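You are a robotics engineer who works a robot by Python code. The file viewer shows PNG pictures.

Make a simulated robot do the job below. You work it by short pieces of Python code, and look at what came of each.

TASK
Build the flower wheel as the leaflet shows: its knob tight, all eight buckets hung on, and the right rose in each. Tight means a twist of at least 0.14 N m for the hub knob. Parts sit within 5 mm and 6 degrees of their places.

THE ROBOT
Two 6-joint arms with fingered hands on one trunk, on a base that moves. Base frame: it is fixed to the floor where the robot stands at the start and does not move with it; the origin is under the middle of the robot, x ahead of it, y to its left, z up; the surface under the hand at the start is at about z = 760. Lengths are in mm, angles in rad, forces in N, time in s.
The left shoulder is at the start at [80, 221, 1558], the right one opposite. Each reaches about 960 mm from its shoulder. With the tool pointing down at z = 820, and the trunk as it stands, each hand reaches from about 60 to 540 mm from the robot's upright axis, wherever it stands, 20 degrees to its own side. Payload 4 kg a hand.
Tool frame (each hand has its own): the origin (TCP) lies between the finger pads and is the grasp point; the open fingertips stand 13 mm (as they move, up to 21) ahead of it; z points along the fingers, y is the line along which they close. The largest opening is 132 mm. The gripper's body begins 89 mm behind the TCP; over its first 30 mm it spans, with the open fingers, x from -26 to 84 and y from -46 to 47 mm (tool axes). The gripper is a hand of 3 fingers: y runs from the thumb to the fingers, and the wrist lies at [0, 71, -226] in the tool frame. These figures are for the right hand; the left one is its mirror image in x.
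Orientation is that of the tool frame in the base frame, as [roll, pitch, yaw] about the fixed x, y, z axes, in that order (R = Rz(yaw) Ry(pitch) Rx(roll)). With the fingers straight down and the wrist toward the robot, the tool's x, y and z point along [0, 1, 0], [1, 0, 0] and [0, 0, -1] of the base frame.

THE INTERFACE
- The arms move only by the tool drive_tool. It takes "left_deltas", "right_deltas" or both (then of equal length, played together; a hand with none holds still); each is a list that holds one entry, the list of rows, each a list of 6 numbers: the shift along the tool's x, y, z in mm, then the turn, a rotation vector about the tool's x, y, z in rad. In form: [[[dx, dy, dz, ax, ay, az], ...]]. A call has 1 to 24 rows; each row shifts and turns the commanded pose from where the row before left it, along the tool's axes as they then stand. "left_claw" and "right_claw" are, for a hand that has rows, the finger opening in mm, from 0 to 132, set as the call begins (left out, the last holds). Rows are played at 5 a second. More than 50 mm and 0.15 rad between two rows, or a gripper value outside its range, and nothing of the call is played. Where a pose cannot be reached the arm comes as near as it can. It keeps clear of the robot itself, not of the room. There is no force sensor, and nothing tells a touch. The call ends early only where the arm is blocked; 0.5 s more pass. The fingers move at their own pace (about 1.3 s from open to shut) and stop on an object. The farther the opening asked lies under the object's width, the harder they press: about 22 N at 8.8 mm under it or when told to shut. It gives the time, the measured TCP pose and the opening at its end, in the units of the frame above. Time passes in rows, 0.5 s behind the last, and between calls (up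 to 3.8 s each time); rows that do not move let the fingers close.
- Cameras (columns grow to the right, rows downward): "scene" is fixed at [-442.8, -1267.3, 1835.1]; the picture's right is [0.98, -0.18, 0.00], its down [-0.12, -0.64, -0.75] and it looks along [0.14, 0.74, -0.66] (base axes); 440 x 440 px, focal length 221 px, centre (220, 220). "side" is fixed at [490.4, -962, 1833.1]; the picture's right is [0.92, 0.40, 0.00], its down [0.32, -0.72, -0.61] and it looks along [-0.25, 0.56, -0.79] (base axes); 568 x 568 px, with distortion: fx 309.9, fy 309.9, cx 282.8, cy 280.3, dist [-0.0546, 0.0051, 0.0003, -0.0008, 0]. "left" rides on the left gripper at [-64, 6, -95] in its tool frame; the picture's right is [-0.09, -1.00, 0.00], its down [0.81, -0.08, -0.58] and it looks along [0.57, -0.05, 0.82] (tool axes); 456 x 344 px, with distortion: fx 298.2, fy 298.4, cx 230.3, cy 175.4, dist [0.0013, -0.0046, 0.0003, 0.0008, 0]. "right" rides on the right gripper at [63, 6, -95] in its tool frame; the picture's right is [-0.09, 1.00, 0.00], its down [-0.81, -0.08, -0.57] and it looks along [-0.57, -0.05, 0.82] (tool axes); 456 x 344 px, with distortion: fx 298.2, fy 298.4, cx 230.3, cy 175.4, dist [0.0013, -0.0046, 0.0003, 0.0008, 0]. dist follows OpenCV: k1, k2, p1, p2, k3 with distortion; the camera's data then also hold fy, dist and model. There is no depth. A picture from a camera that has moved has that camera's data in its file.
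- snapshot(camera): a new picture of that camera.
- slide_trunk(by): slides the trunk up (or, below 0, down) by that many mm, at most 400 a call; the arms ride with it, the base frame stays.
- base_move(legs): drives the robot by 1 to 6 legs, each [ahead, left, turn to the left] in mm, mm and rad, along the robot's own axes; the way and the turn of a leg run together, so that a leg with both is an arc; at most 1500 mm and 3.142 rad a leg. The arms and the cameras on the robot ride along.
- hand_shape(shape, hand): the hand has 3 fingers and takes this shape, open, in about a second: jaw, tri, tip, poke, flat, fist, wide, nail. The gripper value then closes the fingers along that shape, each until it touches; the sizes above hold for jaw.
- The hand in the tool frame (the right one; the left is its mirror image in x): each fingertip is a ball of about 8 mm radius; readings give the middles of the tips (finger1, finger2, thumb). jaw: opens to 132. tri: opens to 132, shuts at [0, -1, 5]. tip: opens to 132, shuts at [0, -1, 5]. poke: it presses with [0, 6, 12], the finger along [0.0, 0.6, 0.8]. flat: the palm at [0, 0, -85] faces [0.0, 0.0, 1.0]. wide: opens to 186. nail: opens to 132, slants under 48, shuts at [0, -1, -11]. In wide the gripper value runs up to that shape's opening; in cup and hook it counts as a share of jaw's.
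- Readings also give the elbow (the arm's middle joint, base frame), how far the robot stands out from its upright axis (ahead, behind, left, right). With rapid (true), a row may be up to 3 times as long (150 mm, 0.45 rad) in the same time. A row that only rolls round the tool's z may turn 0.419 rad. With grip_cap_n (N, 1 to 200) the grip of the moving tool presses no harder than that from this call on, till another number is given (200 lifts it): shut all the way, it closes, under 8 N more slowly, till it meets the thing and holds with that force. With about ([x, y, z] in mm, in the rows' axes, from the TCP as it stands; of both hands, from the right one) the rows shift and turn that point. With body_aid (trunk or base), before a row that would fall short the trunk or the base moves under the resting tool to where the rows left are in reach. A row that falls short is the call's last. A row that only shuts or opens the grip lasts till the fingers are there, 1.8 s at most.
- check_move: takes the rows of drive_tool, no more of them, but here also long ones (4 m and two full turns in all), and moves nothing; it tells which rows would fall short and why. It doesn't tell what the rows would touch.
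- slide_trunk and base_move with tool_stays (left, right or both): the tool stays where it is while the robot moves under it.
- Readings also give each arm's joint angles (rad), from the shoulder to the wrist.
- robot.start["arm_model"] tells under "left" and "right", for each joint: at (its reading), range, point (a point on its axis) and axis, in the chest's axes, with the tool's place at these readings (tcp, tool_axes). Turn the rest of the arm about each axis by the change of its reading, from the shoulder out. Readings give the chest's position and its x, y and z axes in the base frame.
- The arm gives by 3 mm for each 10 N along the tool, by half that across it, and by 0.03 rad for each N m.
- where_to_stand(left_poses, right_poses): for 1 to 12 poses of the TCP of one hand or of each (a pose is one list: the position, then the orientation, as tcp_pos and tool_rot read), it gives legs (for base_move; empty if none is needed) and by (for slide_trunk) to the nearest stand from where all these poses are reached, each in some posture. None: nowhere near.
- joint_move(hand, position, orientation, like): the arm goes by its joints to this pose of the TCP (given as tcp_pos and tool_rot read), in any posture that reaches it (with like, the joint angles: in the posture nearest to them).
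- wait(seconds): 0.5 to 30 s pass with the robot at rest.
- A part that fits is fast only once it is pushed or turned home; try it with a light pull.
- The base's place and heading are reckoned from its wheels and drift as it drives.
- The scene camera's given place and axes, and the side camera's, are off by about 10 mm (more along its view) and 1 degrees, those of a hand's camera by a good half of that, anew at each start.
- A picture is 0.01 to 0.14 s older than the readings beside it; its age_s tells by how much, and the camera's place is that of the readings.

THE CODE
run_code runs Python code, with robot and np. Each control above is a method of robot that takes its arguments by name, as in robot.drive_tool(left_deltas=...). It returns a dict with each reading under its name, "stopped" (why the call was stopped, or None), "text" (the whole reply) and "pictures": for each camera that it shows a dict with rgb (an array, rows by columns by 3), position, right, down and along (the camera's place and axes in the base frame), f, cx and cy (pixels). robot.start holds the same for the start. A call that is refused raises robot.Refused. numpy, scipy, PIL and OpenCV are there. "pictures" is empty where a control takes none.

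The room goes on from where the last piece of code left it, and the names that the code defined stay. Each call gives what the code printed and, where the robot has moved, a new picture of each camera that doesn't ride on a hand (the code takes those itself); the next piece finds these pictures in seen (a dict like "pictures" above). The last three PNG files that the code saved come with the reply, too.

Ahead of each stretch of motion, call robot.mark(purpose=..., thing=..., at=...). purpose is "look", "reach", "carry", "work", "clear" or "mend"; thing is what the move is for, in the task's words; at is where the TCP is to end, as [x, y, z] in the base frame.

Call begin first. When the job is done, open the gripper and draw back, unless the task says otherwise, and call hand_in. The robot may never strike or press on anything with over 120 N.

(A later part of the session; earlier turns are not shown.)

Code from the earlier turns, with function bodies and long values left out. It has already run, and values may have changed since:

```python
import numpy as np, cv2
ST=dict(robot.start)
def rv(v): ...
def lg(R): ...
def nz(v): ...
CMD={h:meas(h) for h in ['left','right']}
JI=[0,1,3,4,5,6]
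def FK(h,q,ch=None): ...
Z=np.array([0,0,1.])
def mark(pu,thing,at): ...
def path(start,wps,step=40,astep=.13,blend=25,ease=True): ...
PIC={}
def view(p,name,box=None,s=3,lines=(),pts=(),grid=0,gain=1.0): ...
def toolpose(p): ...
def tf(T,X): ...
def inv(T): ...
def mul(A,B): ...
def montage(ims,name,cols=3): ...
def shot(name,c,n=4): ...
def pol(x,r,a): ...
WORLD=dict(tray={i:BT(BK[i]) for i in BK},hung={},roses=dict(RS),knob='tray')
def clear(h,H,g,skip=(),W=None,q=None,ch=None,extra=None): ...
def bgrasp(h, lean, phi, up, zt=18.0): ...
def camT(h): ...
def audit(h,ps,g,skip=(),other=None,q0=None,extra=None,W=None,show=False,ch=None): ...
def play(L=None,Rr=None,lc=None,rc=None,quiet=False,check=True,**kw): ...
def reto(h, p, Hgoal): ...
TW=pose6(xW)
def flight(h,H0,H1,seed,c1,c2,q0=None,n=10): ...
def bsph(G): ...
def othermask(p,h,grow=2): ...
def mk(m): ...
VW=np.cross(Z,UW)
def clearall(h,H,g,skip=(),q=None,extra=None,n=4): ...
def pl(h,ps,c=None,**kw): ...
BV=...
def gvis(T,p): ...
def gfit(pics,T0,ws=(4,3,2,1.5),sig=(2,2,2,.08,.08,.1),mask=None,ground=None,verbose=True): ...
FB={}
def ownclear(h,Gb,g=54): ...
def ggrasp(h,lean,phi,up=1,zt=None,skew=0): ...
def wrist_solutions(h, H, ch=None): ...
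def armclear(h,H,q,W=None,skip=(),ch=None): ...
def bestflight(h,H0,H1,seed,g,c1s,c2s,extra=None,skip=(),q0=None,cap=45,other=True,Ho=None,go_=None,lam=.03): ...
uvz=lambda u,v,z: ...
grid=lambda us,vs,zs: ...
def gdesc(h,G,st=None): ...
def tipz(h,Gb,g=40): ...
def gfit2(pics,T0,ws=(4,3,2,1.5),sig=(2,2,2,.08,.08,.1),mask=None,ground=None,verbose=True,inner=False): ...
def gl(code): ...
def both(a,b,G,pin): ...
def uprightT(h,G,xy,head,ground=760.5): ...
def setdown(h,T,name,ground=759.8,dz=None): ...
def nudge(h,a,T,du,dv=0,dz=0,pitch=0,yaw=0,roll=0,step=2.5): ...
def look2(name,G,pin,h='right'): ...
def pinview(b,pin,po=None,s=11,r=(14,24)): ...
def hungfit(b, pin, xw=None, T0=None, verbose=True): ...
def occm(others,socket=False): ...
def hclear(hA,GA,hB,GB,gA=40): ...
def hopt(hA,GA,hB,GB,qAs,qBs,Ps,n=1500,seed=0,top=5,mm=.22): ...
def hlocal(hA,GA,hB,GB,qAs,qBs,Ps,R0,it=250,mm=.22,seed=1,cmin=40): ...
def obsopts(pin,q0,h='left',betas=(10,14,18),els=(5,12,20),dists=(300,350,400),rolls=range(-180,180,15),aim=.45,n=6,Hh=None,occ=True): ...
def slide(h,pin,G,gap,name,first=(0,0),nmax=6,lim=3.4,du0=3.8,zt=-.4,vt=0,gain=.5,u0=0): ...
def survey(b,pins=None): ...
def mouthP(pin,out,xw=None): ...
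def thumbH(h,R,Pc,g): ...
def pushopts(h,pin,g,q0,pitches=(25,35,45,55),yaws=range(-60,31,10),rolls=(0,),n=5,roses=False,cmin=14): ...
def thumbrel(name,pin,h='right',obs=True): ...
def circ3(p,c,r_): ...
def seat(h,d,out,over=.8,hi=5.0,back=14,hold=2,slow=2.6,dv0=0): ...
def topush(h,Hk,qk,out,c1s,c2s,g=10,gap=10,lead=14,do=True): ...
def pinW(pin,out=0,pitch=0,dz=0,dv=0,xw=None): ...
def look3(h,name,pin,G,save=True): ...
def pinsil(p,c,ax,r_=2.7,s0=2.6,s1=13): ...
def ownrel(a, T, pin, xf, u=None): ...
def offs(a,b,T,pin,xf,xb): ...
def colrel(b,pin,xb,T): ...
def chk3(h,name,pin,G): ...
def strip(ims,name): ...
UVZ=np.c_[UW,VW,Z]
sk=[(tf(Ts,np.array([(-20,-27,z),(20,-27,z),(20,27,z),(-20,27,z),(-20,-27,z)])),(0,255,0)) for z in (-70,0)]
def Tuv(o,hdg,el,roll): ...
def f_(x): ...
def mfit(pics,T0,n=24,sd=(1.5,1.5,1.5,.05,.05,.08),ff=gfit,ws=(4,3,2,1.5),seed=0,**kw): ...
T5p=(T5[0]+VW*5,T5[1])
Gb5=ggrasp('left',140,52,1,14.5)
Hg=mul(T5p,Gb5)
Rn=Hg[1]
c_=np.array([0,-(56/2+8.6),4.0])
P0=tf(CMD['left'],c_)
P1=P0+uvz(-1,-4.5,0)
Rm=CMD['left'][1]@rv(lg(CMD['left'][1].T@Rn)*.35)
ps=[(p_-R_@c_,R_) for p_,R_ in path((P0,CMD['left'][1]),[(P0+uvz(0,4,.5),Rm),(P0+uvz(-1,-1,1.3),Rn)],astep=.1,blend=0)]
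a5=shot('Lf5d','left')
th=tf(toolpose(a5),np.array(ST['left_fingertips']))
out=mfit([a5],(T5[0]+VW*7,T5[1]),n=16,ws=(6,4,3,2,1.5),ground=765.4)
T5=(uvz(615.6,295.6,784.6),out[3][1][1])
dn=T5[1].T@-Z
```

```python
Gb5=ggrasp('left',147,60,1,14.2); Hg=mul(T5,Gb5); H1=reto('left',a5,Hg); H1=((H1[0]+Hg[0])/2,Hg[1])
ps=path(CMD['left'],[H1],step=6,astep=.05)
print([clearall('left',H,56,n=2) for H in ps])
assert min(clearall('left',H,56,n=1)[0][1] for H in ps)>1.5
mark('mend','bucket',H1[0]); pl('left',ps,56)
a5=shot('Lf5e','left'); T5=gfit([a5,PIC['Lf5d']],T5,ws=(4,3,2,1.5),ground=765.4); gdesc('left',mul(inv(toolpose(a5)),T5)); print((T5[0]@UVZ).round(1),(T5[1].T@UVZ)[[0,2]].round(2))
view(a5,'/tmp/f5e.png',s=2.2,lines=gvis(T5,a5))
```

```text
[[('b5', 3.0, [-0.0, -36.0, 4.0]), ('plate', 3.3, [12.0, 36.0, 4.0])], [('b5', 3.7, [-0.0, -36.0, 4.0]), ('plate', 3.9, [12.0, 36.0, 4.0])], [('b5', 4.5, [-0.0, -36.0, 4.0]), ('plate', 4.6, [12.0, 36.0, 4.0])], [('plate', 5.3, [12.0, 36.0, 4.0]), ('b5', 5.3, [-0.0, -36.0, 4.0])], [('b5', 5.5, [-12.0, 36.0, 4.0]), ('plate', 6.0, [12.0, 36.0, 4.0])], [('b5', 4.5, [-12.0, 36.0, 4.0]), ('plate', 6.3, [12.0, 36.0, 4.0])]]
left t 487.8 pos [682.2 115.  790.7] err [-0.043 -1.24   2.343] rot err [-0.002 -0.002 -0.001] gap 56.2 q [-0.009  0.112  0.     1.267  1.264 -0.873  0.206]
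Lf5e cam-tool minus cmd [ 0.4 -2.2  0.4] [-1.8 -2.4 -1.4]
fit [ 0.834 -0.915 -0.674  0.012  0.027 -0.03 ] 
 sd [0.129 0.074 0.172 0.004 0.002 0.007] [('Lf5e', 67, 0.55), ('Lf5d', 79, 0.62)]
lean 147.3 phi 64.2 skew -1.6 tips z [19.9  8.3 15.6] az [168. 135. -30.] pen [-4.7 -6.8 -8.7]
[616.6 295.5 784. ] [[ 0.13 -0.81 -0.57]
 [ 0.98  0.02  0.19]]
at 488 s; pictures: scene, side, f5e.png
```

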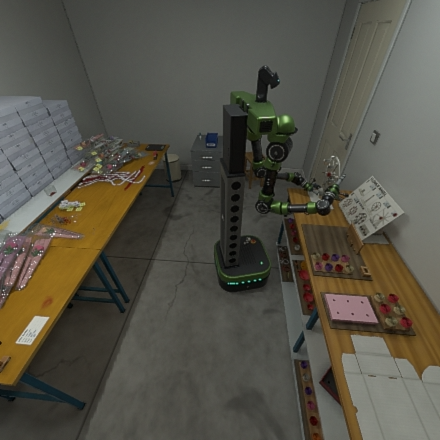

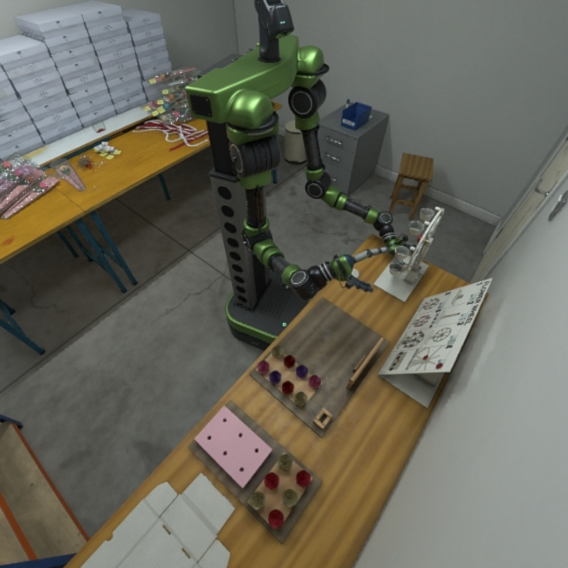

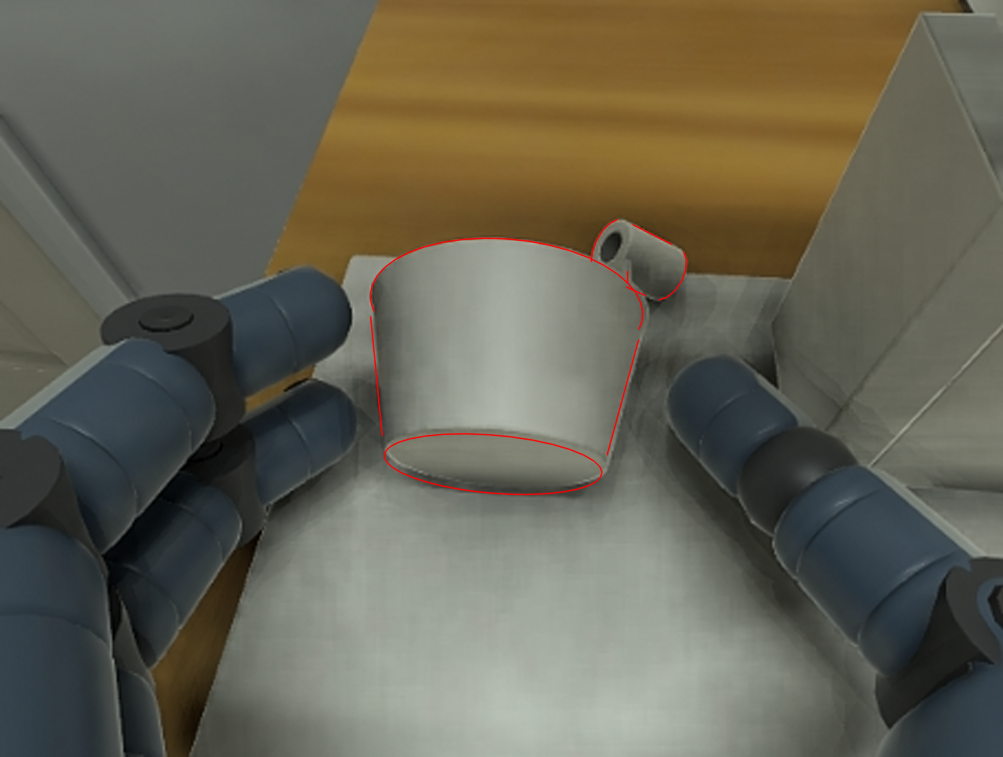

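```python
Hc=(CMD['left'][0]+T5[1][:,2]*1.6+VW*1.0,CMD['left'][1]); mark('mend','bucket',Hc[0])
pl('left',[Hc]*5,28,grip_cap_n=7)
a5=shot('Lf5f','left'); out=mfit([a5],T5,n=10,ws=(6,4,3,2,1.5)); T5=out[0][1]; print([o_[0] for o_ in out]); GL=mul(inv(toolpose(a5)),T5); gdesc('left',GL)
view(a5,'/tmp/f5f.png',s=2.2,lines=gvis(T5,a5))
```

```text
left t 489.1 pos [684.7 116.6 790.3] err [ 0.666 -0.215  1.64 ] rot err [-0.004 -0.002 -0.002] gap 39.0 q [-0.009  0.115  0.     1.26   1.265 -0.873  0.202]
Lf5f cam-tool minus cmd [ 0.9 -1.3  0.6] [-2.1 -4.3  1.7]
[67.0, 64.0, 59.0, 59.0, 55.0, 55.0, 54.0, 53.0, 51.0, 47.0]
lean 149.2 phi 70.7 skew -3.2 tips z [18.3  6.  15.7] az [178. 134. -26.] pen [2.1 1.8 0.7]
at 489 s; pictures: scene, side, f5f.png
```

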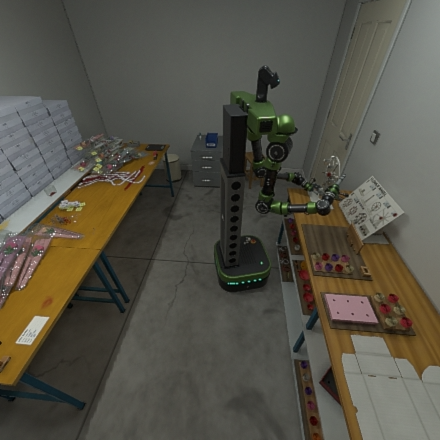

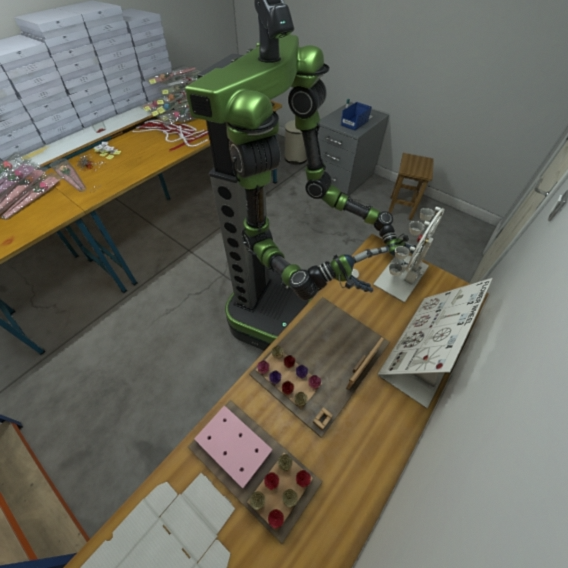

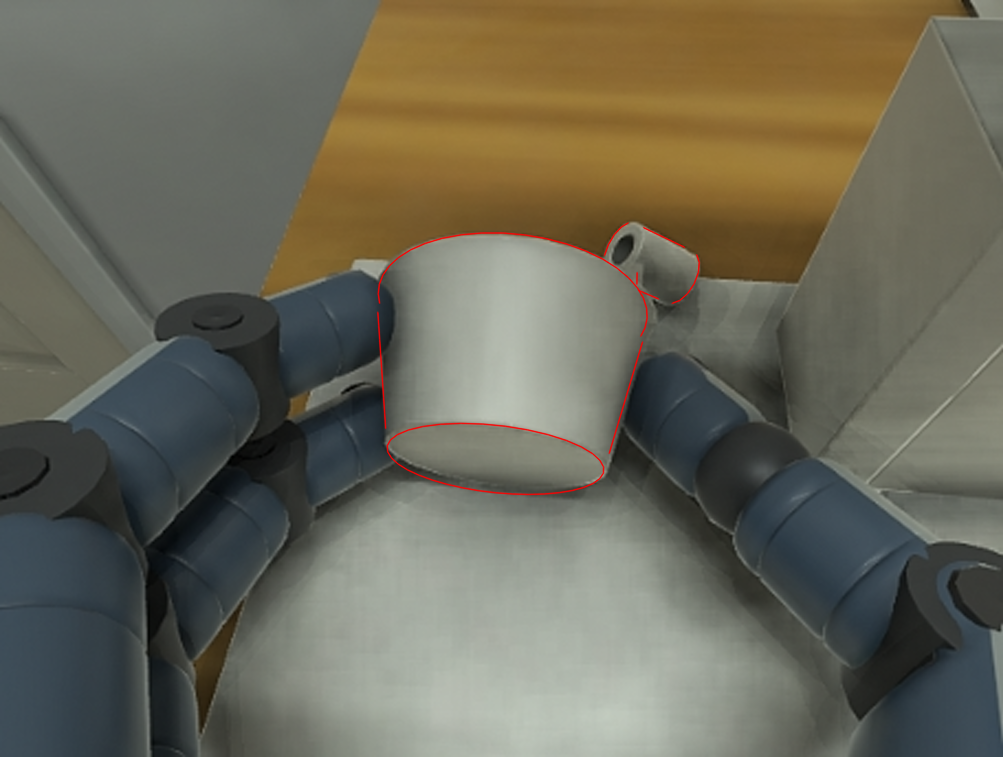

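```python
del WORLD['tray'][5]
GA=inv(GL)
for pr in (-25,-18,-10,-3,5): print(pr,hclear('left',GA,'right',bgrasp('right',35,pr,1,17.5),gA=39))
GB=bgrasp('right',35,-8,1,17.5)
qLs=[np.array([0.0,-0.15,0,1.7,1.1,-1.0,.4]),np.array([0.41,0.19,0,1.23,2.25,-1.51,1.19])]
qRs=[np.array(ST['right_joint angles']),np.array([-0.64,0.3,0,1.4,-0.1,-0.84,2.45])]
Ps=[(x,y,z) for x in (440,480) for y in (0,60,120) for z in (900,950,1000)]
import time; t0=time.time()
res=hopt('left',GA,'right',GB,qLs,qRs,Ps,n=1200,top=4); print(time.time()-t0)
```

```text
-25 (np.float64(6.7), np.float64(9.4), np.float64(9.8))
-18 (np.float64(10.5), np.float64(12.9), np.float64(13.6))
-10 (np.float64(11.5), np.float64(16.7), np.float64(16.0))
-3 (np.float64(8.5), np.float64(14.2), np.float64(12.8))
5 (np.float64(5.0), np.float64(10.4), np.float64(9.0))
13.44 [440.   0. 900.] [-0.11 -0.95  0.28] [-0.2  -0.26 -0.95] [ 0.03 -0.16  1.77  1.05 -1.75 -0.8 ] [-0.25 -0.08  2.12  0.24 -1.38 -2.32]
14.13 [480.  60. 900.] [-0.39 -0.91  0.11] [ 0.31 -0.24 -0.92] [ 0.2   0.01  1.57  1.   -1.7  -1.51] [-0.58 -0.24  2.08 -0.46 -0.67 -1.8 ]
13.61 [ 440.    0. 1000.] [ 0.01 -0.95  0.32] [-0.11 -0.31 -0.94] [ 0.02 -0.24  2.1   1.1  -1.69 -0.55] [-0.25  0.09  2.27  0.28 -1.69 -2.39]
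14.56 [ 480.   60. 1000.] [-0.21 -0.98  0.01] [ 0.47 -0.11 -0.88] [ 0.19 -0.12  2.01  0.96 -1.63 -1.26] [-0.44 -0.21  2.27  0.06 -0.67 -2.31]
9.6897292137146
at 489 s; pictures: none, as the robot has not moved
```

```python
GB=bgrasp('right',35,-12,1,17.5)
R0=res[0][1][1]
for an in range(-180,180,30):
    R=R0@rv([0,0,np.radians(an)]); T=(np.array([460,30,930.])-R@[0,0,15],R)
    print(an,[q[JI].round(2).tolist() for q in wrist_solutions('left',mul(T,GA)) if q[5]<0],[q[JI].round(2).tolist() for q in wrist_solutions('right',mul(T,GB)) if q[5]<0])
```

```text
-180 [] [[-0.07, 0.05, 1.22, 1.95, -1.99, -0.04]]
-150 [] []
-120 [] []
-90 [] []
-60 [] []
-30 [] [[-0.23, 0.21, 1.84, 0.36, -1.83, -1.95]]
0 [[0.12, -0.1, 1.8, 1.07, -1.86, -0.76]] [[-0.31, 0.05, 2.08, 0.21, -1.51, -2.21]]
30 [[0.11, -0.23, 1.79, 1.14, -1.43, -1.25]] [[-0.38, -0.16, 2.21, 0.13, -1.02, -2.48]]
60 [[0.06, -0.25, 1.62, 1.49, -1.06, -1.89]] [[-0.42, -0.35, 2.19, 0.34, -0.42, -2.99]]
90 [[-0.01, -0.14, 1.33, 2.07, -1.01, -2.73]] [[-0.36, -0.41, 2.02, 2.1, -0.41, 1.22]]
120 [[-0.07, 0.07, 0.93, 2.48, -1.34, 2.88]] [[-0.24, -0.34, 1.77, 2.31, -1.02, 0.68]]
150 [] [[-0.13, -0.16, 1.48, 2.2, -1.57, 0.36]]
at 489 s; pictures: none, as the robot has not moved
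```

```python
t0=time.time()
r2=hlocal('left',GA,'right',GB,qLs,qRs,[(440,0,920),(480,0,950),(480,60,950),(500,30,900),(450,60,1000),(470,120,950)],R0@rv([0,0,np.radians(125)]),it=220)
print(time.time()-t0)
r3=hlocal('left',GA,'right',GB,qLs,qRs,[(440,0,920),(480,0,950),(480,60,950)],R0@rv([0,0,np.radians(15)]),it=160)
```

```text
13.38 0.13 (440, 0, 920) [ 0.27 -0.96 -0.06] [0.96 0.27 0.02] [-0.24 -0.37  1.63  2.53 -0.46  2.79] [-0.   -0.23  1.59  2.3  -1.33  1.34]
9.23 0 (480, 0, 950) [ 0.27 -0.96  0.04] [0.9  0.27 0.36] [-0.17 -0.16  1.41  2.64 -0.8   2.53] [-0.   -0.07  1.44  2.34 -1.56  1.08]
9.14 0 (480, 60, 950) [ 0.33 -0.93  0.14] [0.92 0.35 0.15] [-0.06 -0.24  1.46  2.63 -0.75  2.76] [-0.14 -0.09  1.6   2.17 -1.27  1.27]
8.99 0.0 (500, 30, 900) [ 0.03 -0.99 -0.17] [ 0.62  0.15 -0.77] [-0.   -0.25  1.89  0.74 -1.05 -1.34] [-0.14 -0.19  1.81  1.5  -0.58  2.62]
12.43 0.02 (450, 60, 1000) [ 0.   -0.76  0.65] [ 0.96 -0.18 -0.21] [-0.16 -0.26  1.49  2.49 -0.89 -2.64] [-0.54 -0.24  2.36  0.39 -0.72  2.73]
20.52 0.29 (470, 120, 950) [-0.28 -0.95  0.13] [ 0.75 -0.14  0.65] [ 0.19  0.34  0.67  2.23 -1.8   2.8 ] [-0.58 -0.15  1.46  2.68 -1.16 -0.06]
52.00359773635864
13.04 0 (440, 0, 920) [ 0.05 -0.97  0.25] [-0.36 -0.25 -0.9 ] [ 0.01 -0.19  1.92  1.06 -1.79 -0.46] [-0.19  0.1   1.97  0.4  -1.68 -2.32]
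13.56 0 (480, 0, 950) [-0.21 -0.96  0.16] [-0.   -0.16 -0.99] [ 0.02 -0.04  1.84  0.96 -1.78 -0.86] [-0.21 -0.06  2.18  0.27 -1.28 -2.28]
13.5 0 (480, 60, 950) [ 0.05 -0.93  0.36] [-0.08 -0.37 -0.93] [ 0.2  -0.16  1.85  1.15 -1.72 -0.77] [-0.38  0.19  1.99  0.19 -1.56 -2.35]
at 489 s; pictures: none, as the robot has not moved
```

```python
Rb=r2[3][1][1]
r4=hlocal('left',GA,'right',GB,qLs,qRs,[(500,30,900),(500,70,900),(520,60,880),(490,0,900),(500,50,940)],Rb,it=120,cmin=45)
for o_ in r4:
    T=o_[1]; print(clearall('left',mul(T,GA),56,n=1),clearall('right',mul(T,GB),58,n=1),clear('left',mul(T,GA),56,q=o_[2]),clear('right',mul(T,GB),58,q=o_[3]))
```

```text
8.92 0 (500, 30, 900) [ 0.02 -0.99 -0.14] [ 0.59  0.12 -0.8 ] [ 0.01 -0.25  1.87  0.77 -1.07 -1.33] [-0.15 -0.19  1.84  1.37 -0.58  2.74]
9.18 0.0 (500, 70, 900) [ 0.05 -0.96 -0.28] [ 0.53  0.27 -0.8 ] [ 0.08 -0.25  1.98  0.59 -1.23 -1.26] [-0.22 -0.14  1.72  1.56 -0.54  2.69]
9.32 0 (520, 60, 880) [-0.09 -0.99 -0.1 ] [ 0.62  0.03 -0.79] [ 0.14 -0.12  1.67  0.92 -1.2  -1.59] [-0.3  -0.17  1.77  1.3  -0.31  2.76]
9.07 0.0 (490, 0, 900) [-0.02 -1.   -0.08] [ 0.63  0.05 -0.77] [-0.07 -0.25  1.83  0.85 -0.98 -1.38] [-0.09 -0.25  1.91  1.35 -0.6   2.68]
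9.27 0 (500, 50, 940) [-0.   -0.97 -0.25] [ 0.66  0.18 -0.73] [ 0.07 -0.23  2.01  0.69 -1.19 -1.38] [-0.22 -0.21  1.88  1.58 -0.46  2.6 ]
[('table', 74.6, [-0.0, -51.0, -44.0])] [('h337.5', 47.1, [0.0, -51.0, -44.0])] (np.float64(74.56628586220393), 'table') (np.float64(47.101628498219114), 'h337.5')
[('table', 83.1, [-0.0, -51.0, -44.0])] [('h337.5', 46.2, [0.0, -18.0, -113.0])] (np.float64(83.14699890318411), 'table') (np.float64(46.24562694655252), 'h337.5')
[('table', 52.9, [-0.0, -51.0, -44.0])] [('h337.5', 47.7, [0.0, -18.0, -113.0])] (np.float64(52.88413087991546), 'table') (np.float64(47.651570131473875), 'h337.5')
[('table', 71.4, [-0.0, -51.0, -44.0])] [('h337.5', 46.6, [0.0, -50.0, -35.0])] (np.float64(71.36035216409152), 'table') (np.float64(46.60430810265543), 'h337.5')
[('h292.5', 104.2, [-0.0, -36.0, 4.0])] [('h337.5', 48.7, [66.0, -2.0, -103.0])] (np.float64(104.17728344409329), 'h292.5') (np.float64(48.663482813548484), 'h337.5')
at 489 s; pictures: none, as the robot has not moved
```

```python
_,Th,qa,qb,_=r4[0]; HA=mul(Th,GA); HB=mul(Th,GB); HBp=(HB[0]-HB[1][:,2]*40,HB[1])
p0,R0_=CMD['left']; W1=(p0+uvz(-3,2,7),R0_); W2=(p0+uvz(-75,4,22),R0_)
c1,c2=bestflight('left',W2,HA,qa,40,grid((-30,-60),(0,),(15,40)),grid((0,-40),(30,60),(0,20)),extra=bsph(GL),other=False)
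psL=path(CMD['left'],[W1],step=4,ease=False); psL+=path(W1,[W2]+flight('left',W2,HA,qa,c1,c2),step=28,astep=.125,blend=12)
c1,c2=bestflight('right',CMD['right'],HBp,qb,90,grid((0,-50),(0,-30),(0,-50)),grid((0,-40,-80),(-40,-80),(0,30)),other=False)
psR=path(CMD['right'],flight('right',CMD['right'],HBp,qb,c1,c2),step=30,astep=.11)
print(len(psL),len(psR))
n=max(len(psL),len(psR)); psR=[CMD['right']]*(n-len(psR))+psR; psL=psL+[psL[-1]]*(n-len(psL))
Q=audit('left',psL,40,extra=bsph(GL),other=psR,show=True); Q=audit('right',psR,58,other=psL,show=True)
```

```text
[(array([-60.,   0.,  15.]), array([-0., 60.,  0.]), np.float64(45.9), 197, np.float64(0.17)), (array([-30.,   0.,  15.]), array([-40.,  30.,   0.]), np.float64(45.9), 198, np.float64(0.14))]
[(array([0., 0., 0.]), array([-40., -40.,   0.]), np.float64(46.2), 313, np.float64(0.14)), (array([0., 0., 0.]), array([-40., -80.,  30.]), np.float64(50.4), 314, np.float64(0.12))]
22 14
0 [683. 118. 792.] [-0.01  0.12  1.27  1.25 -0.88  0.22] 2 plate 399 141
1 [682. 120. 796.] [-0.    0.11  1.29  1.24 -0.89  0.23] 5 plate 399 140
2 [666. 124. 799.] [ 0.01  0.06  1.36  1.23 -0.9   0.25] 9 plate 400 127
3 [640. 132. 805.] [ 0.03 -0.01  1.46  1.21 -0.93  0.28] 14 plate 402 108
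4 [616. 140. 810.] [ 0.06 -0.08  1.55  1.2  -0.96  0.28] 20 plate 405 90
5 [602. 143. 814.] [ 0.07 -0.12  1.59  1.17 -0.97  0.19] 25 plate 402 79
6 [591. 143. 819.] [ 0.07 -0.15  1.62  1.14 -0.98  0.08] 29 plate 399 71
7 [581. 142. 825.] [ 0.08 -0.18  1.65  1.12 -0.99 -0.03] 34 plate 395 64
8 [571. 139. 832.] [ 0.08 -0.21  1.68  1.09 -0.99 -0.13] 40 plate 385 58
9 [562. 134. 839.] [ 0.09 -0.23  1.7   1.06 -1.   -0.24] 44 table 366 53
10 [553. 128. 847.] [ 0.09 -0.25  1.73  1.03 -1.01 -0.34] 46 table 341 49
11 [545. 122. 854.] [ 0.09 -0.27  1.75  1.01 -1.01 -0.44] 48 table 314 45
12 [538. 114. 862.] [ 0.09 -0.28  1.78  0.98 -1.02 -0.54] 51 table 285 43
13 [531. 106. 869.] [ 0.08 -0.29  1.8   0.95 -1.03 -0.64] 48 h292.5 256 41
14 [525.  97. 876.] [ 0.08 -0.29  1.82  0.93 -1.03 -0.74] 47 h292.5 228 41
15 [519.  88. 881.] [ 0.07 -0.3   1.83  0.9  -1.04 -0.83] 47 h292.5 200 41
16 [514.  78. 887.] [ 0.06 -0.29  1.85  0.88 -1.04 -0.93] 49 h292.5 173 42
17 [509.  68. 891.] [ 0.05 -0.29  1.86  0.85 -1.05 -1.02] 51 h292.5 147 43
18 [505.  59. 895.] [ 0.04 -0.28  1.87  0.83 -1.06 -1.11] 54 h292.5 114 46
19 [501.  49. 897.] [ 0.03 -0.27  1.87  0.8  -1.06 -1.2 ] 57 h292.5 82 49
20 [498.  39. 898.] [ 0.01 -0.25  1.87  0.78 -1.07 -1.29] 60 h292.5 61 52
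21 [497.  35. 898.] [ 0.01 -0.25  1.87  0.77 -1.07 -1.33] 61 h292.5 55 54
left n 22 ikerr 0.000 margin 0.69 step 0.11 clear 2 plate @0 hands 55 elbow 41 q [ 0.01 -0.25  1.87  0.77 -1.07 -1.33]
0 [ 519. -269. 1079.] [ 0.64 -0.17  2.09  1.96 -1.22  1.54] 176 h22.5 399 58
1 [ 519. -269. 1079.] [ 0.64 -0.17  2.09  1.96 -1.22  1.54] 176 h22.5 399 58
2 [ 519. -269. 1079.] [ 0.64 -0.17  2.09  1.96 -1.22  1.54] 176 h22.5 399 58
3 [ 519. -269. 1079.] [ 0.64 -0.17  2.09  1.96 -1.22  1.54] 176 h22.5 401 58
4 [ 519. -269. 1079.] [ 0.64 -0.17  2.09  1.96 -1.22  1.54] 176 h22.5 403 58
5 [ 519. -269. 1079.] [ 0.64 -0.17  2.09  1.96 -1.22  1.54] 176 h22.5 401 58
6 [ 519. -269. 1079.] [ 0.64 -0.17  2.09  1.96 -1.22  1.54] 176 h22.5 397 58
7 [ 519. -269. 1079.] [ 0.64 -0.17  2.09  1.96 -1.22  1.54] 176 h22.5 394 58
8 [ 517. -266. 1077.] [ 0.63 -0.18  2.11  1.93 -1.19  1.61] 173 h22.5 386 55
9 [ 514. -255. 1070.] [ 0.61 -0.2   2.14  1.88 -1.15  1.71] 164 h22.5 369 47
10 [ 509. -240. 1059.] [ 0.58 -0.23  2.16  1.83 -1.11  1.81] 152 h22.5 346 38
11 [ 504. -221. 1046.] [ 0.54 -0.26  2.17  1.79 -1.07  1.89] 140 h22.5 321 29
12 [ 499. -201. 1032.] [ 0.5  -0.28  2.17  1.75 -1.04  1.97] 121 h22.5 294 22
13 [ 493. -179. 1018.] [ 0.45 -0.3   2.16  1.71 -1.    2.05] 101 h22.5 266 18
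14 [ 488. -157. 1003.] [ 0.39 -0.32  2.15  1.67 -0.97  2.13] 83 h22.5 238 16
15 [ 483. -134.  988.] [ 0.33 -0.33  2.13  1.63 -0.94  2.21] 68 h22.5 206 18
16 [ 479. -110.  972.] [ 0.26 -0.33  2.1   1.59 -0.9   2.29] 60 h22.5 170 21
17 [476. -87. 957.] [ 0.19 -0.32  2.07  1.55 -0.87  2.38] 58 h22.5 135 28
18 [475. -63. 943.] [ 0.12 -0.3   2.03  1.5  -0.83  2.47] 57 h22.5 100 36
19 [478. -39. 930.] [ 0.05 -0.27  1.98  1.45 -0.78  2.58] 54 h22.5 63 45
20 [486. -18. 920.] [-0.02 -0.24  1.93  1.38 -0.72  2.71] 46 h22.5 36 55
21 [492. -12. 918.] [-0.04 -0.22  1.91  1.35 -0.7   2.77] 43 h22.5 23 59
right n 22 ikerr 0.000 margin 0.23 step 0.13 clear 43 h22.5 @21 hands 23 elbow 16 q [-0.04 -0.22  1.91  1.35 -0.7   2.77]
at 489 s; pictures: none, as the robot has not moved
```

```python
mark('mend','bucket',HA[0]); play(psL,psR,None,58)
a=shot('Lh5a','left'); b=shot('Rh5a','right')
Tl=mfit([a],mul(toolpose(a),GL),n=6,sd=(.7,.7,.7,.03,.03,.05),ws=(4,3,2,1.5))[0][1]; GL2=mul(inv(toolpose(a)),Tl); gdesc('left',GL2)
Tr=gfit2([b],Tl,ws=(10,7,5,3,2),sig=(3,3,3,.1,.1,.1),mask=mk(othermask(b,'left',0))); print((Tr[0]-Tl[0]).round(1),np.degrees(lg(Tl[1].T@Tr[1])).round(1))
montage([view(a,None,s=2,lines=gvis(Tl,a)),view(b,None,s=2,lines=gvis(Tr,b))],'/tmp/h5a.png',2)
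```

```text
left t 494.1 pos [498.7  35.  899.9] err [ 1.621 -0.036  1.589] rot err [-0.007 -0.001  0.   ] gap 39.2 q [ 0.007 -0.251  0.     1.878  0.778 -1.066 -1.332]
right t 494.1 pos [491.2  -9.1 920.8] err [-0.353  2.908  2.505] rot err [0.001 0.    0.   ] gap 58.0 q [-0.045 -0.229  0.     1.923  1.349 -0.689  2.779]
Lh5a cam-tool minus cmd [ 0.9 -3.9  3. ] [-7.3 -1.2 -0.7]
Rh5a cam-tool minus cmd [-0.1  0.8  0.4] [ 2.7 -1.9 -0.5]
lean 146.5 phi 67.6 skew -4.9 tips z [16.9  3.7 15.5] az [173. 131. -33.] pen [0.9 1.4 1.3]
fit [-0.587  0.913 -2.032 -0.043 -0.013 -0.07 ] 
 sd [0.203 0.576 0.142 0.008 0.007 0.014] [('Rh5a', 59, 0.23)]
[-1.   1.  -2.7] [-2.5 -0.7 -4. ]
at 494 s; pictures: scene, side, h5a.png
```

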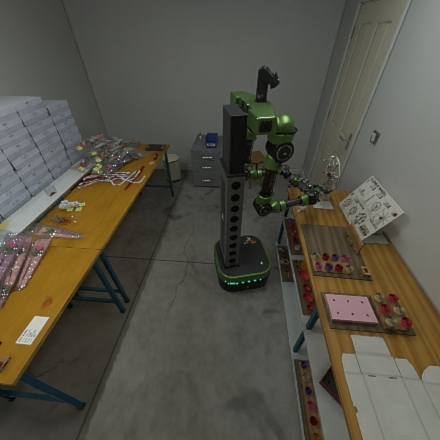

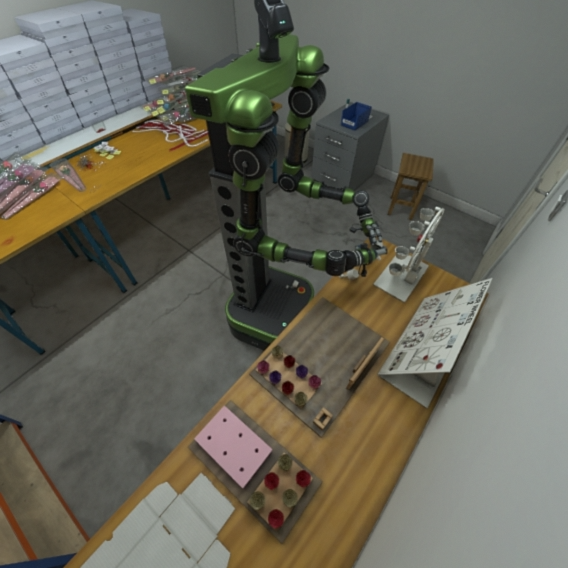

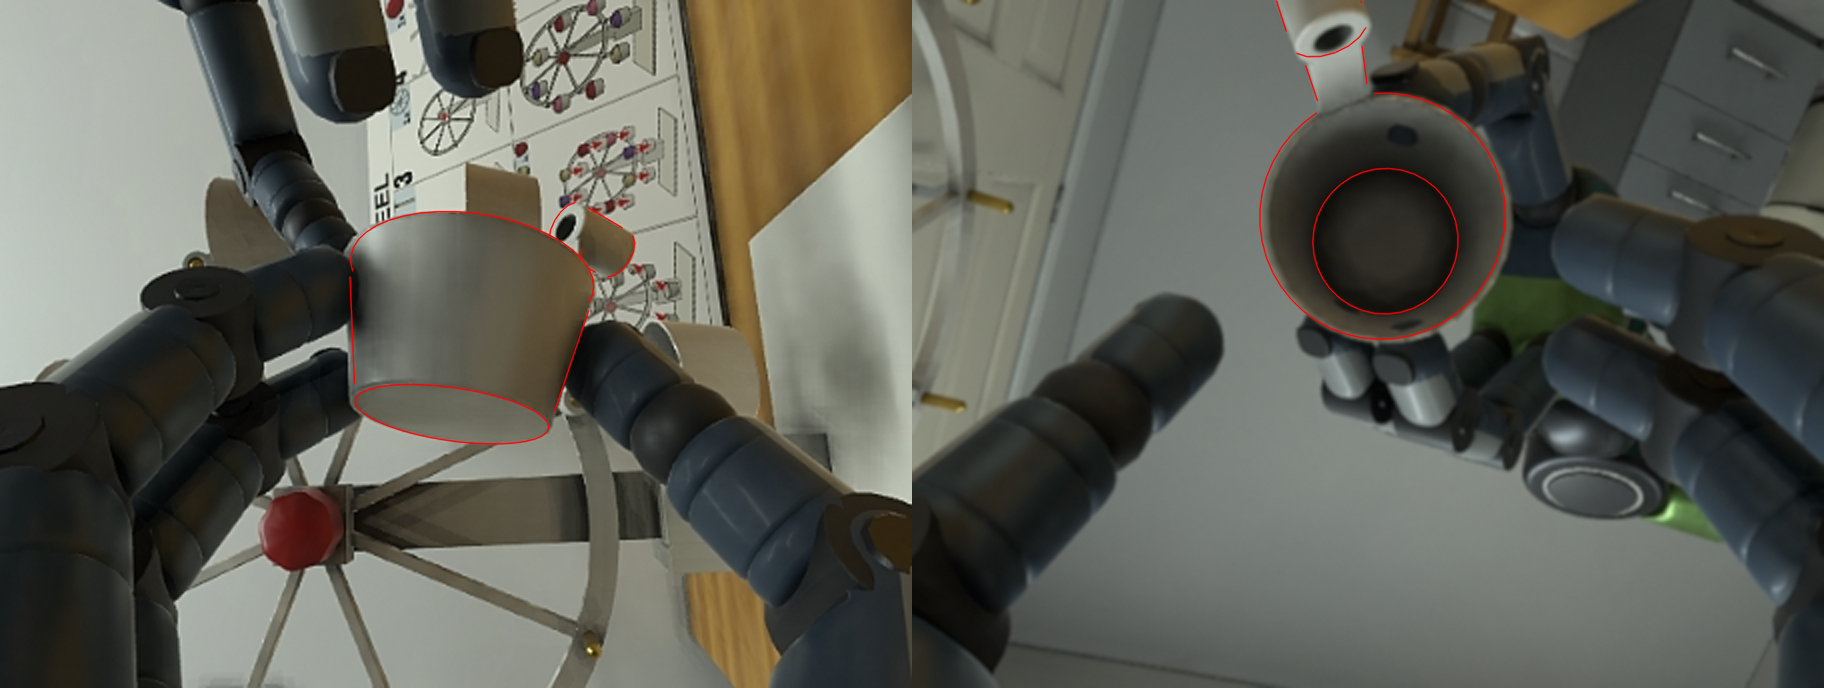

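```python
GB=bgrasp('right',35,-14,1,17.8); Hg=mul(Tr,GB); H1=reto('right',b,Hg)
print(hclear('left',inv(mul(inv(toolpose(a)),Tl)),'right',GB,gA=39))
ps=path(CMD['right'],[(H1[0]-H1[1][:,2]*22,H1[1]),H1],step=10,blend=5); audit('right',ps,58)
mark('mend','bucket',H1[0]); pl('right',ps,58)
b=shot('Rh5b','right'); a=shot('Lh5b','left')
Tr=gfit2([b],Tr,ws=(10,7,5,3,2),sig=(3,3,3,.1,.1,.1),mask=mk(othermask(b,'left',0))); gdesc('right',mul(inv(toolpose(b)),Tr))
Tl=gfit([a],Tl,ws=(5,4,3,2),mask=mk(othermask(a,'right',0)),verbose=False); gdesc('left',mul(inv(toolpose(a)),Tl))
montage([view(a,None,s=2,lines=gvis(Tl,a)),view(b,None,s=2,lines=gvis(Tr,b))],'/tmp/h5b.png',2)
```

```text
(np.float64(10.3), np.float64(16.2), np.float64(14.6))
right n 5 ikerr 0.000 margin 0.21 step 0.03 clear 43 h22.5 @0 hands 16 elbow 60 q [-0.14 -0.19  1.85  1.32 -0.59  2.78]
right t 495.5 pos [501.   18.9 903.2] err [-0.284  0.525  1.288] rot err [ 0.004 -0.003 -0.001] gap 58.0 q [-0.141 -0.201  0.     1.861  1.328 -0.581  2.78 ]
Rh5b cam-tool minus cmd [ 0.4 -2.3  0.7] [ 4.5 -2.4 -1.6]
Lh5b cam-tool minus cmd [ 1.  -3.8  2.7] [-8.  -0.1 -0. ]
fit [ 1.114 -0.544  0.75   0.011 -0.009  0.007] 
 sd [0.098 0.284 0.068 0.005 0.003 0.008] [('Rh5b', 65, 0.22)]
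lean 34.6 phi -15.3 skew 0.6 tips z [26.8 13.8 20.5] az [ -90. -119.   77.] pen [-4.4 -7.2 -7.1]
lean 146.6 phi 68.8 skew -4.5 tips z [16.9  3.7 15.2] az [175. 134. -32.] pen [0.4 1.3 1.4]
at 496 s; pictures: scene, side, h5b.png
```

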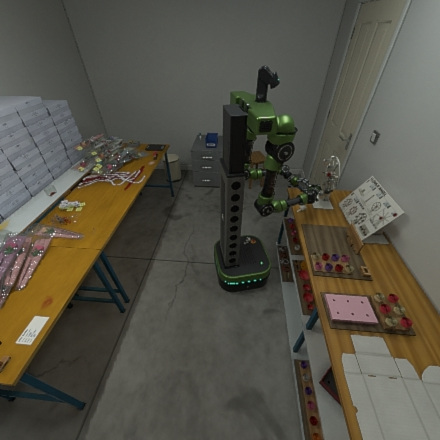

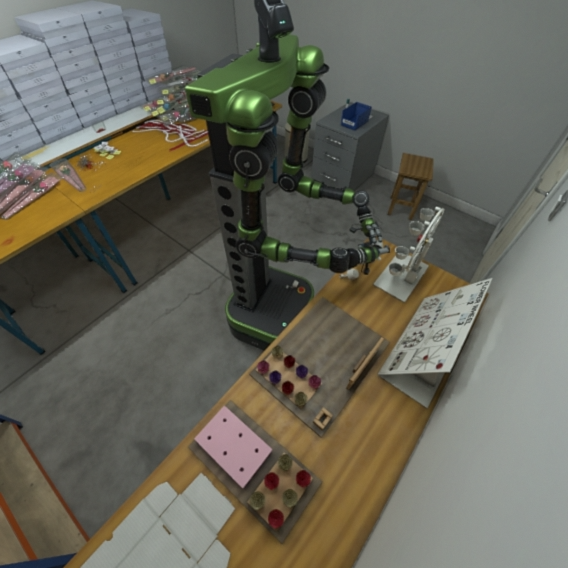

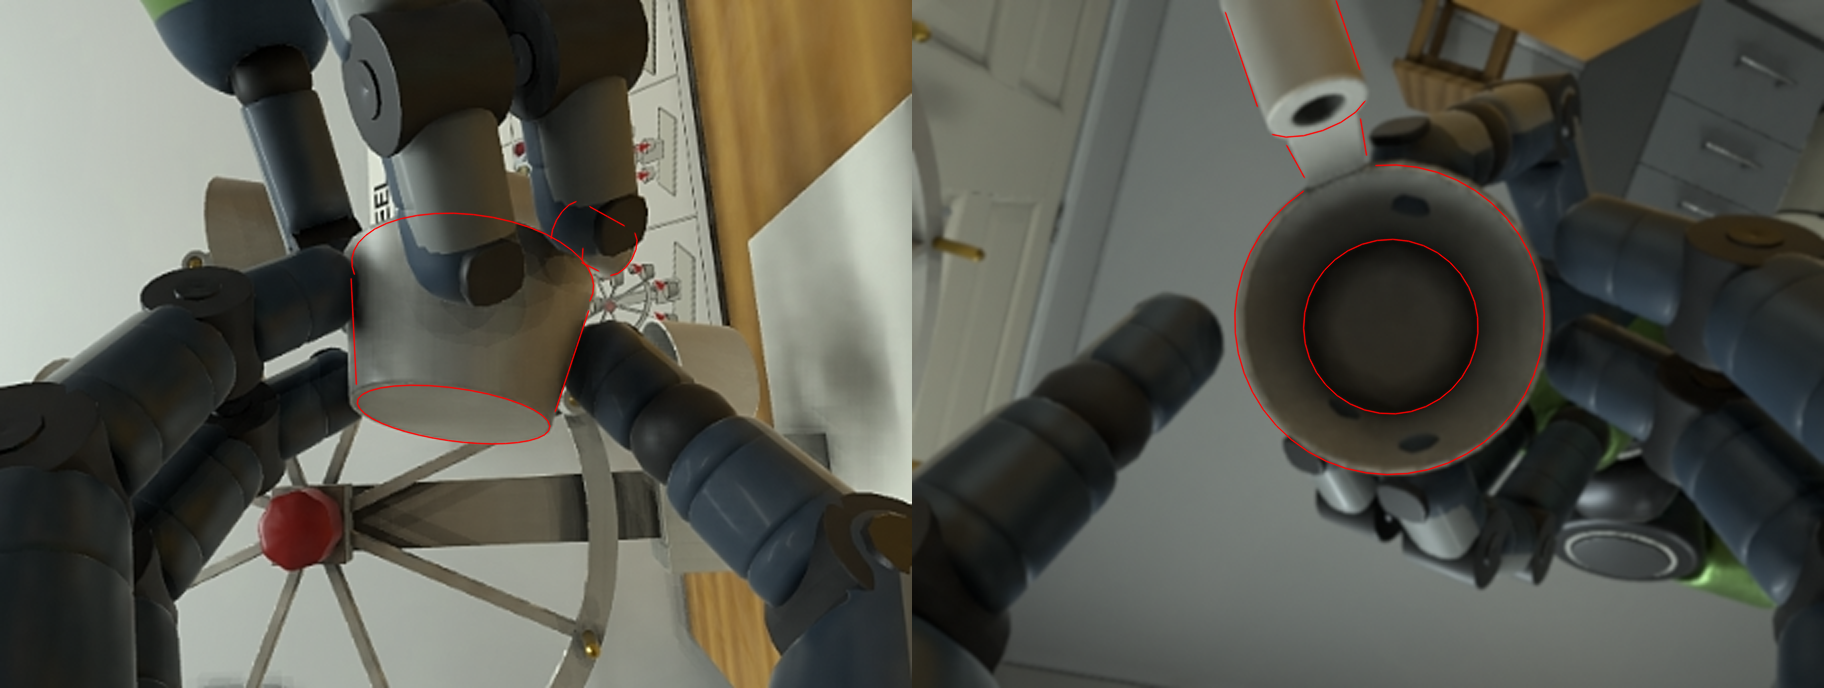

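```python
Hg=mul(Tr,bgrasp('right',35,-15,1,17.3)); H1=reto('right',b,Hg); H1=(H1[0],CMD['right'][1]); print((H1[0]-CMD['right'][0])@Tr[1])
mark('mend','bucket',H1[0]); pl('right',[H1],quiet=True); pl('right',[H1]*4,28,grip_cap_n=7)
b=shot('Rh5c','right'); a=shot('Lh5c','left')
Tr=gfit2([b],Tr,ws=(10,7,5,3,2),sig=(3,3,3,.1,.1,.1),mask=mk(othermask(b,'left',0))); G=mul(inv(toolpose(b)),Tr); gdesc('right',G)
montage([view(a,None,s=2),view(b,None,s=2,lines=gvis(Tr,b))],'/tmp/h5c.png',2)
```

```text
[ 0.291  0.527 -3.109]
right t 497.5 pos [499.9  21.8 904.5] err [-1.995  0.357  2.094] rot err [ 0.004 -0.002  0.   ] gap 40.9 q [-0.152 -0.199  0.     1.859  1.321 -0.571  2.787]
Rh5c cam-tool minus cmd [-0.2 -0.4  1.3] [ 4.3 -3.1 -1.2]
Lh5c cam-tool minus cmd [ 0.7 -0.6  3.5] [-0.1 -0.9  2.1]
fit [-0.401  0.954  1.079 -0.012 -0.    -0.006] 
 sd [0.151 0.348 0.102 0.007 0.003 0.012] [('Rh5c', 56, 0.21)]
lean 34.4 phi -14.0 skew 0.0 tips z [22.3  9.9 18. ] az [ -83. -122.   77.] pen [0.8 1.2 1.8]
at 498 s; pictures: scene, side, h5c.png
```

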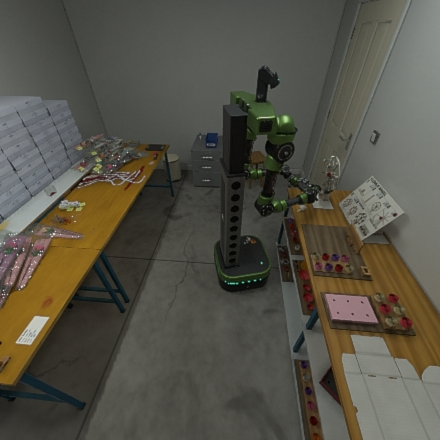

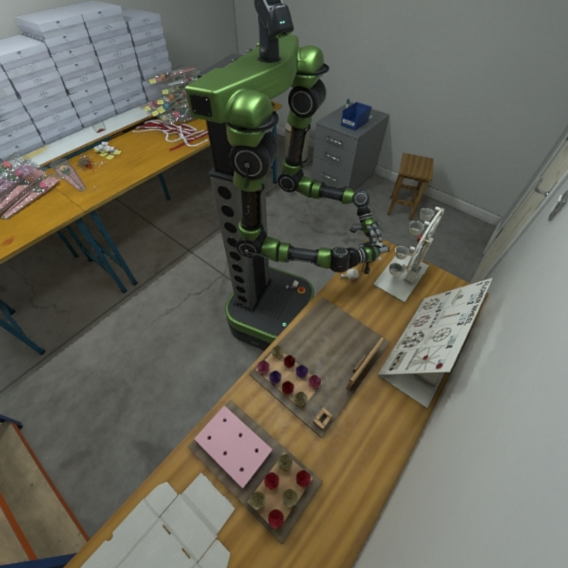

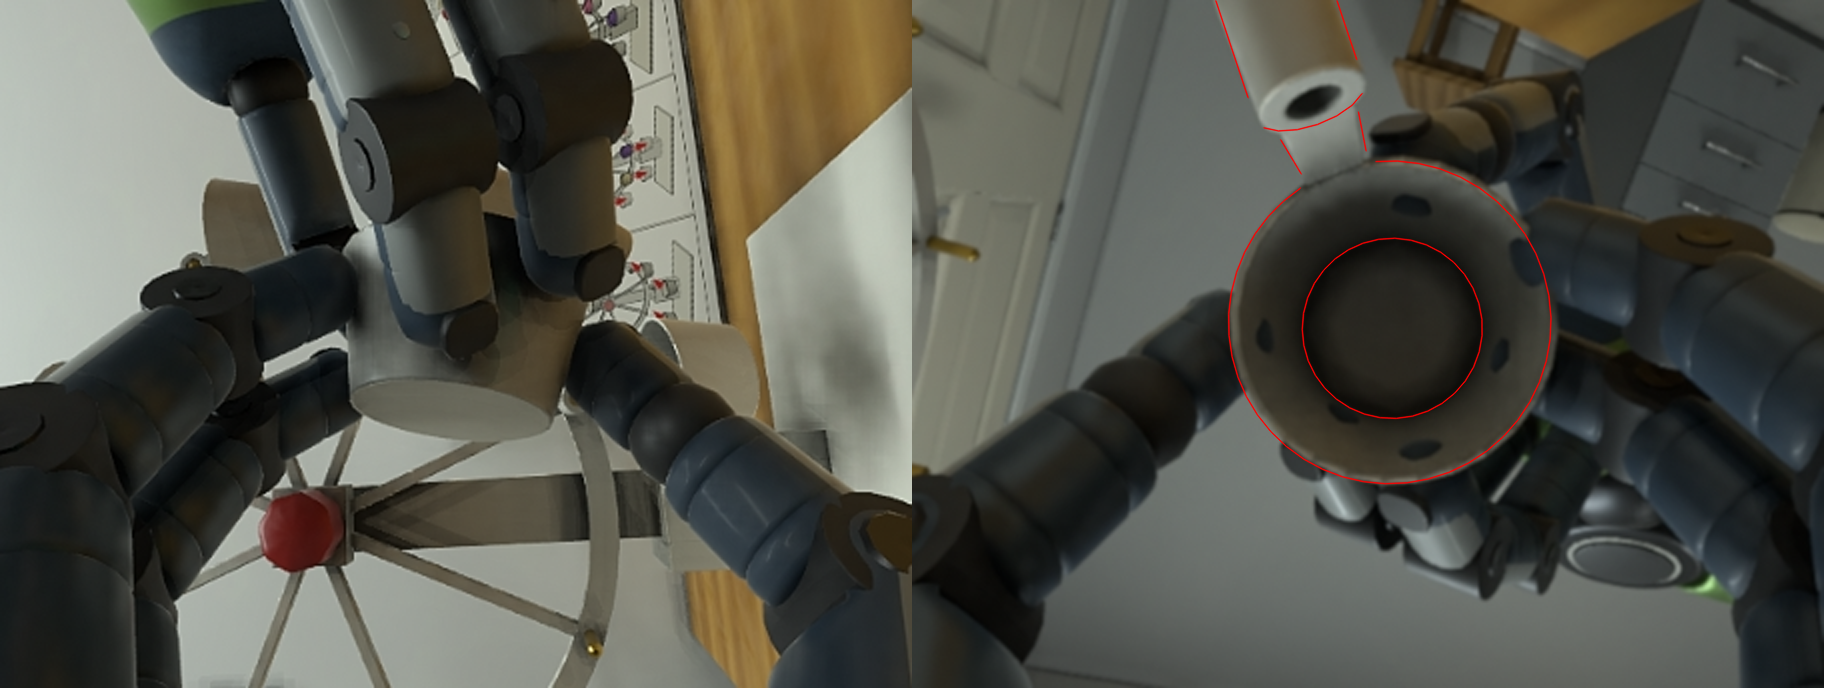

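```python
Hpin=mul(pinW(247.5,0,1.5),inv(G))
qobs=np.array([0.41,0.19,0,1.23,2.25,-1.51,1.19]); 
oo=obsopts(247.5,np.array(ST['left_joint angles']),'left',Hh=Hpin,n=6,dists=(280,330))
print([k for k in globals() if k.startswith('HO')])
Hob=FK('left',qobs)[:2]; print(Hob[0].round()); cam=mul(Hob,camT('left')); Pn=tf(TW,pol(-22,129.9,247.5)); d=(cam[0]-Pn)@UVZ; print('cam rel pin',d.round(),np.degrees(np.arctan2(-d[0],d[1])).round(),np.degrees(np.arctan2(d[2],d[1])).round(), (cam[1].T@nz(Pn-cam[0])).round(2))
```

```text
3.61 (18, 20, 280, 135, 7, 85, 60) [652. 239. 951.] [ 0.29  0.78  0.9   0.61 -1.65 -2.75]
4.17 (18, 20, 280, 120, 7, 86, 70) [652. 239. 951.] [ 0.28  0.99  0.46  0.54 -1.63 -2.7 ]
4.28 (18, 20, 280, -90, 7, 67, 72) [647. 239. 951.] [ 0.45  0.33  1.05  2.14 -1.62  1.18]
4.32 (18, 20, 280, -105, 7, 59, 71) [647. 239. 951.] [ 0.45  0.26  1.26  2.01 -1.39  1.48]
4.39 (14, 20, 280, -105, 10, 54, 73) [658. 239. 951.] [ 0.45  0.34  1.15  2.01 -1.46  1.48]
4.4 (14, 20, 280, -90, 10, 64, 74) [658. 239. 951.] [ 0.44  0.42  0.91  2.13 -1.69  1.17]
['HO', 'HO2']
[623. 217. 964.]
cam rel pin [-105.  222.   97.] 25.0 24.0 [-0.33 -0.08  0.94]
at 498 s; pictures: none, as the robot has not moved
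```

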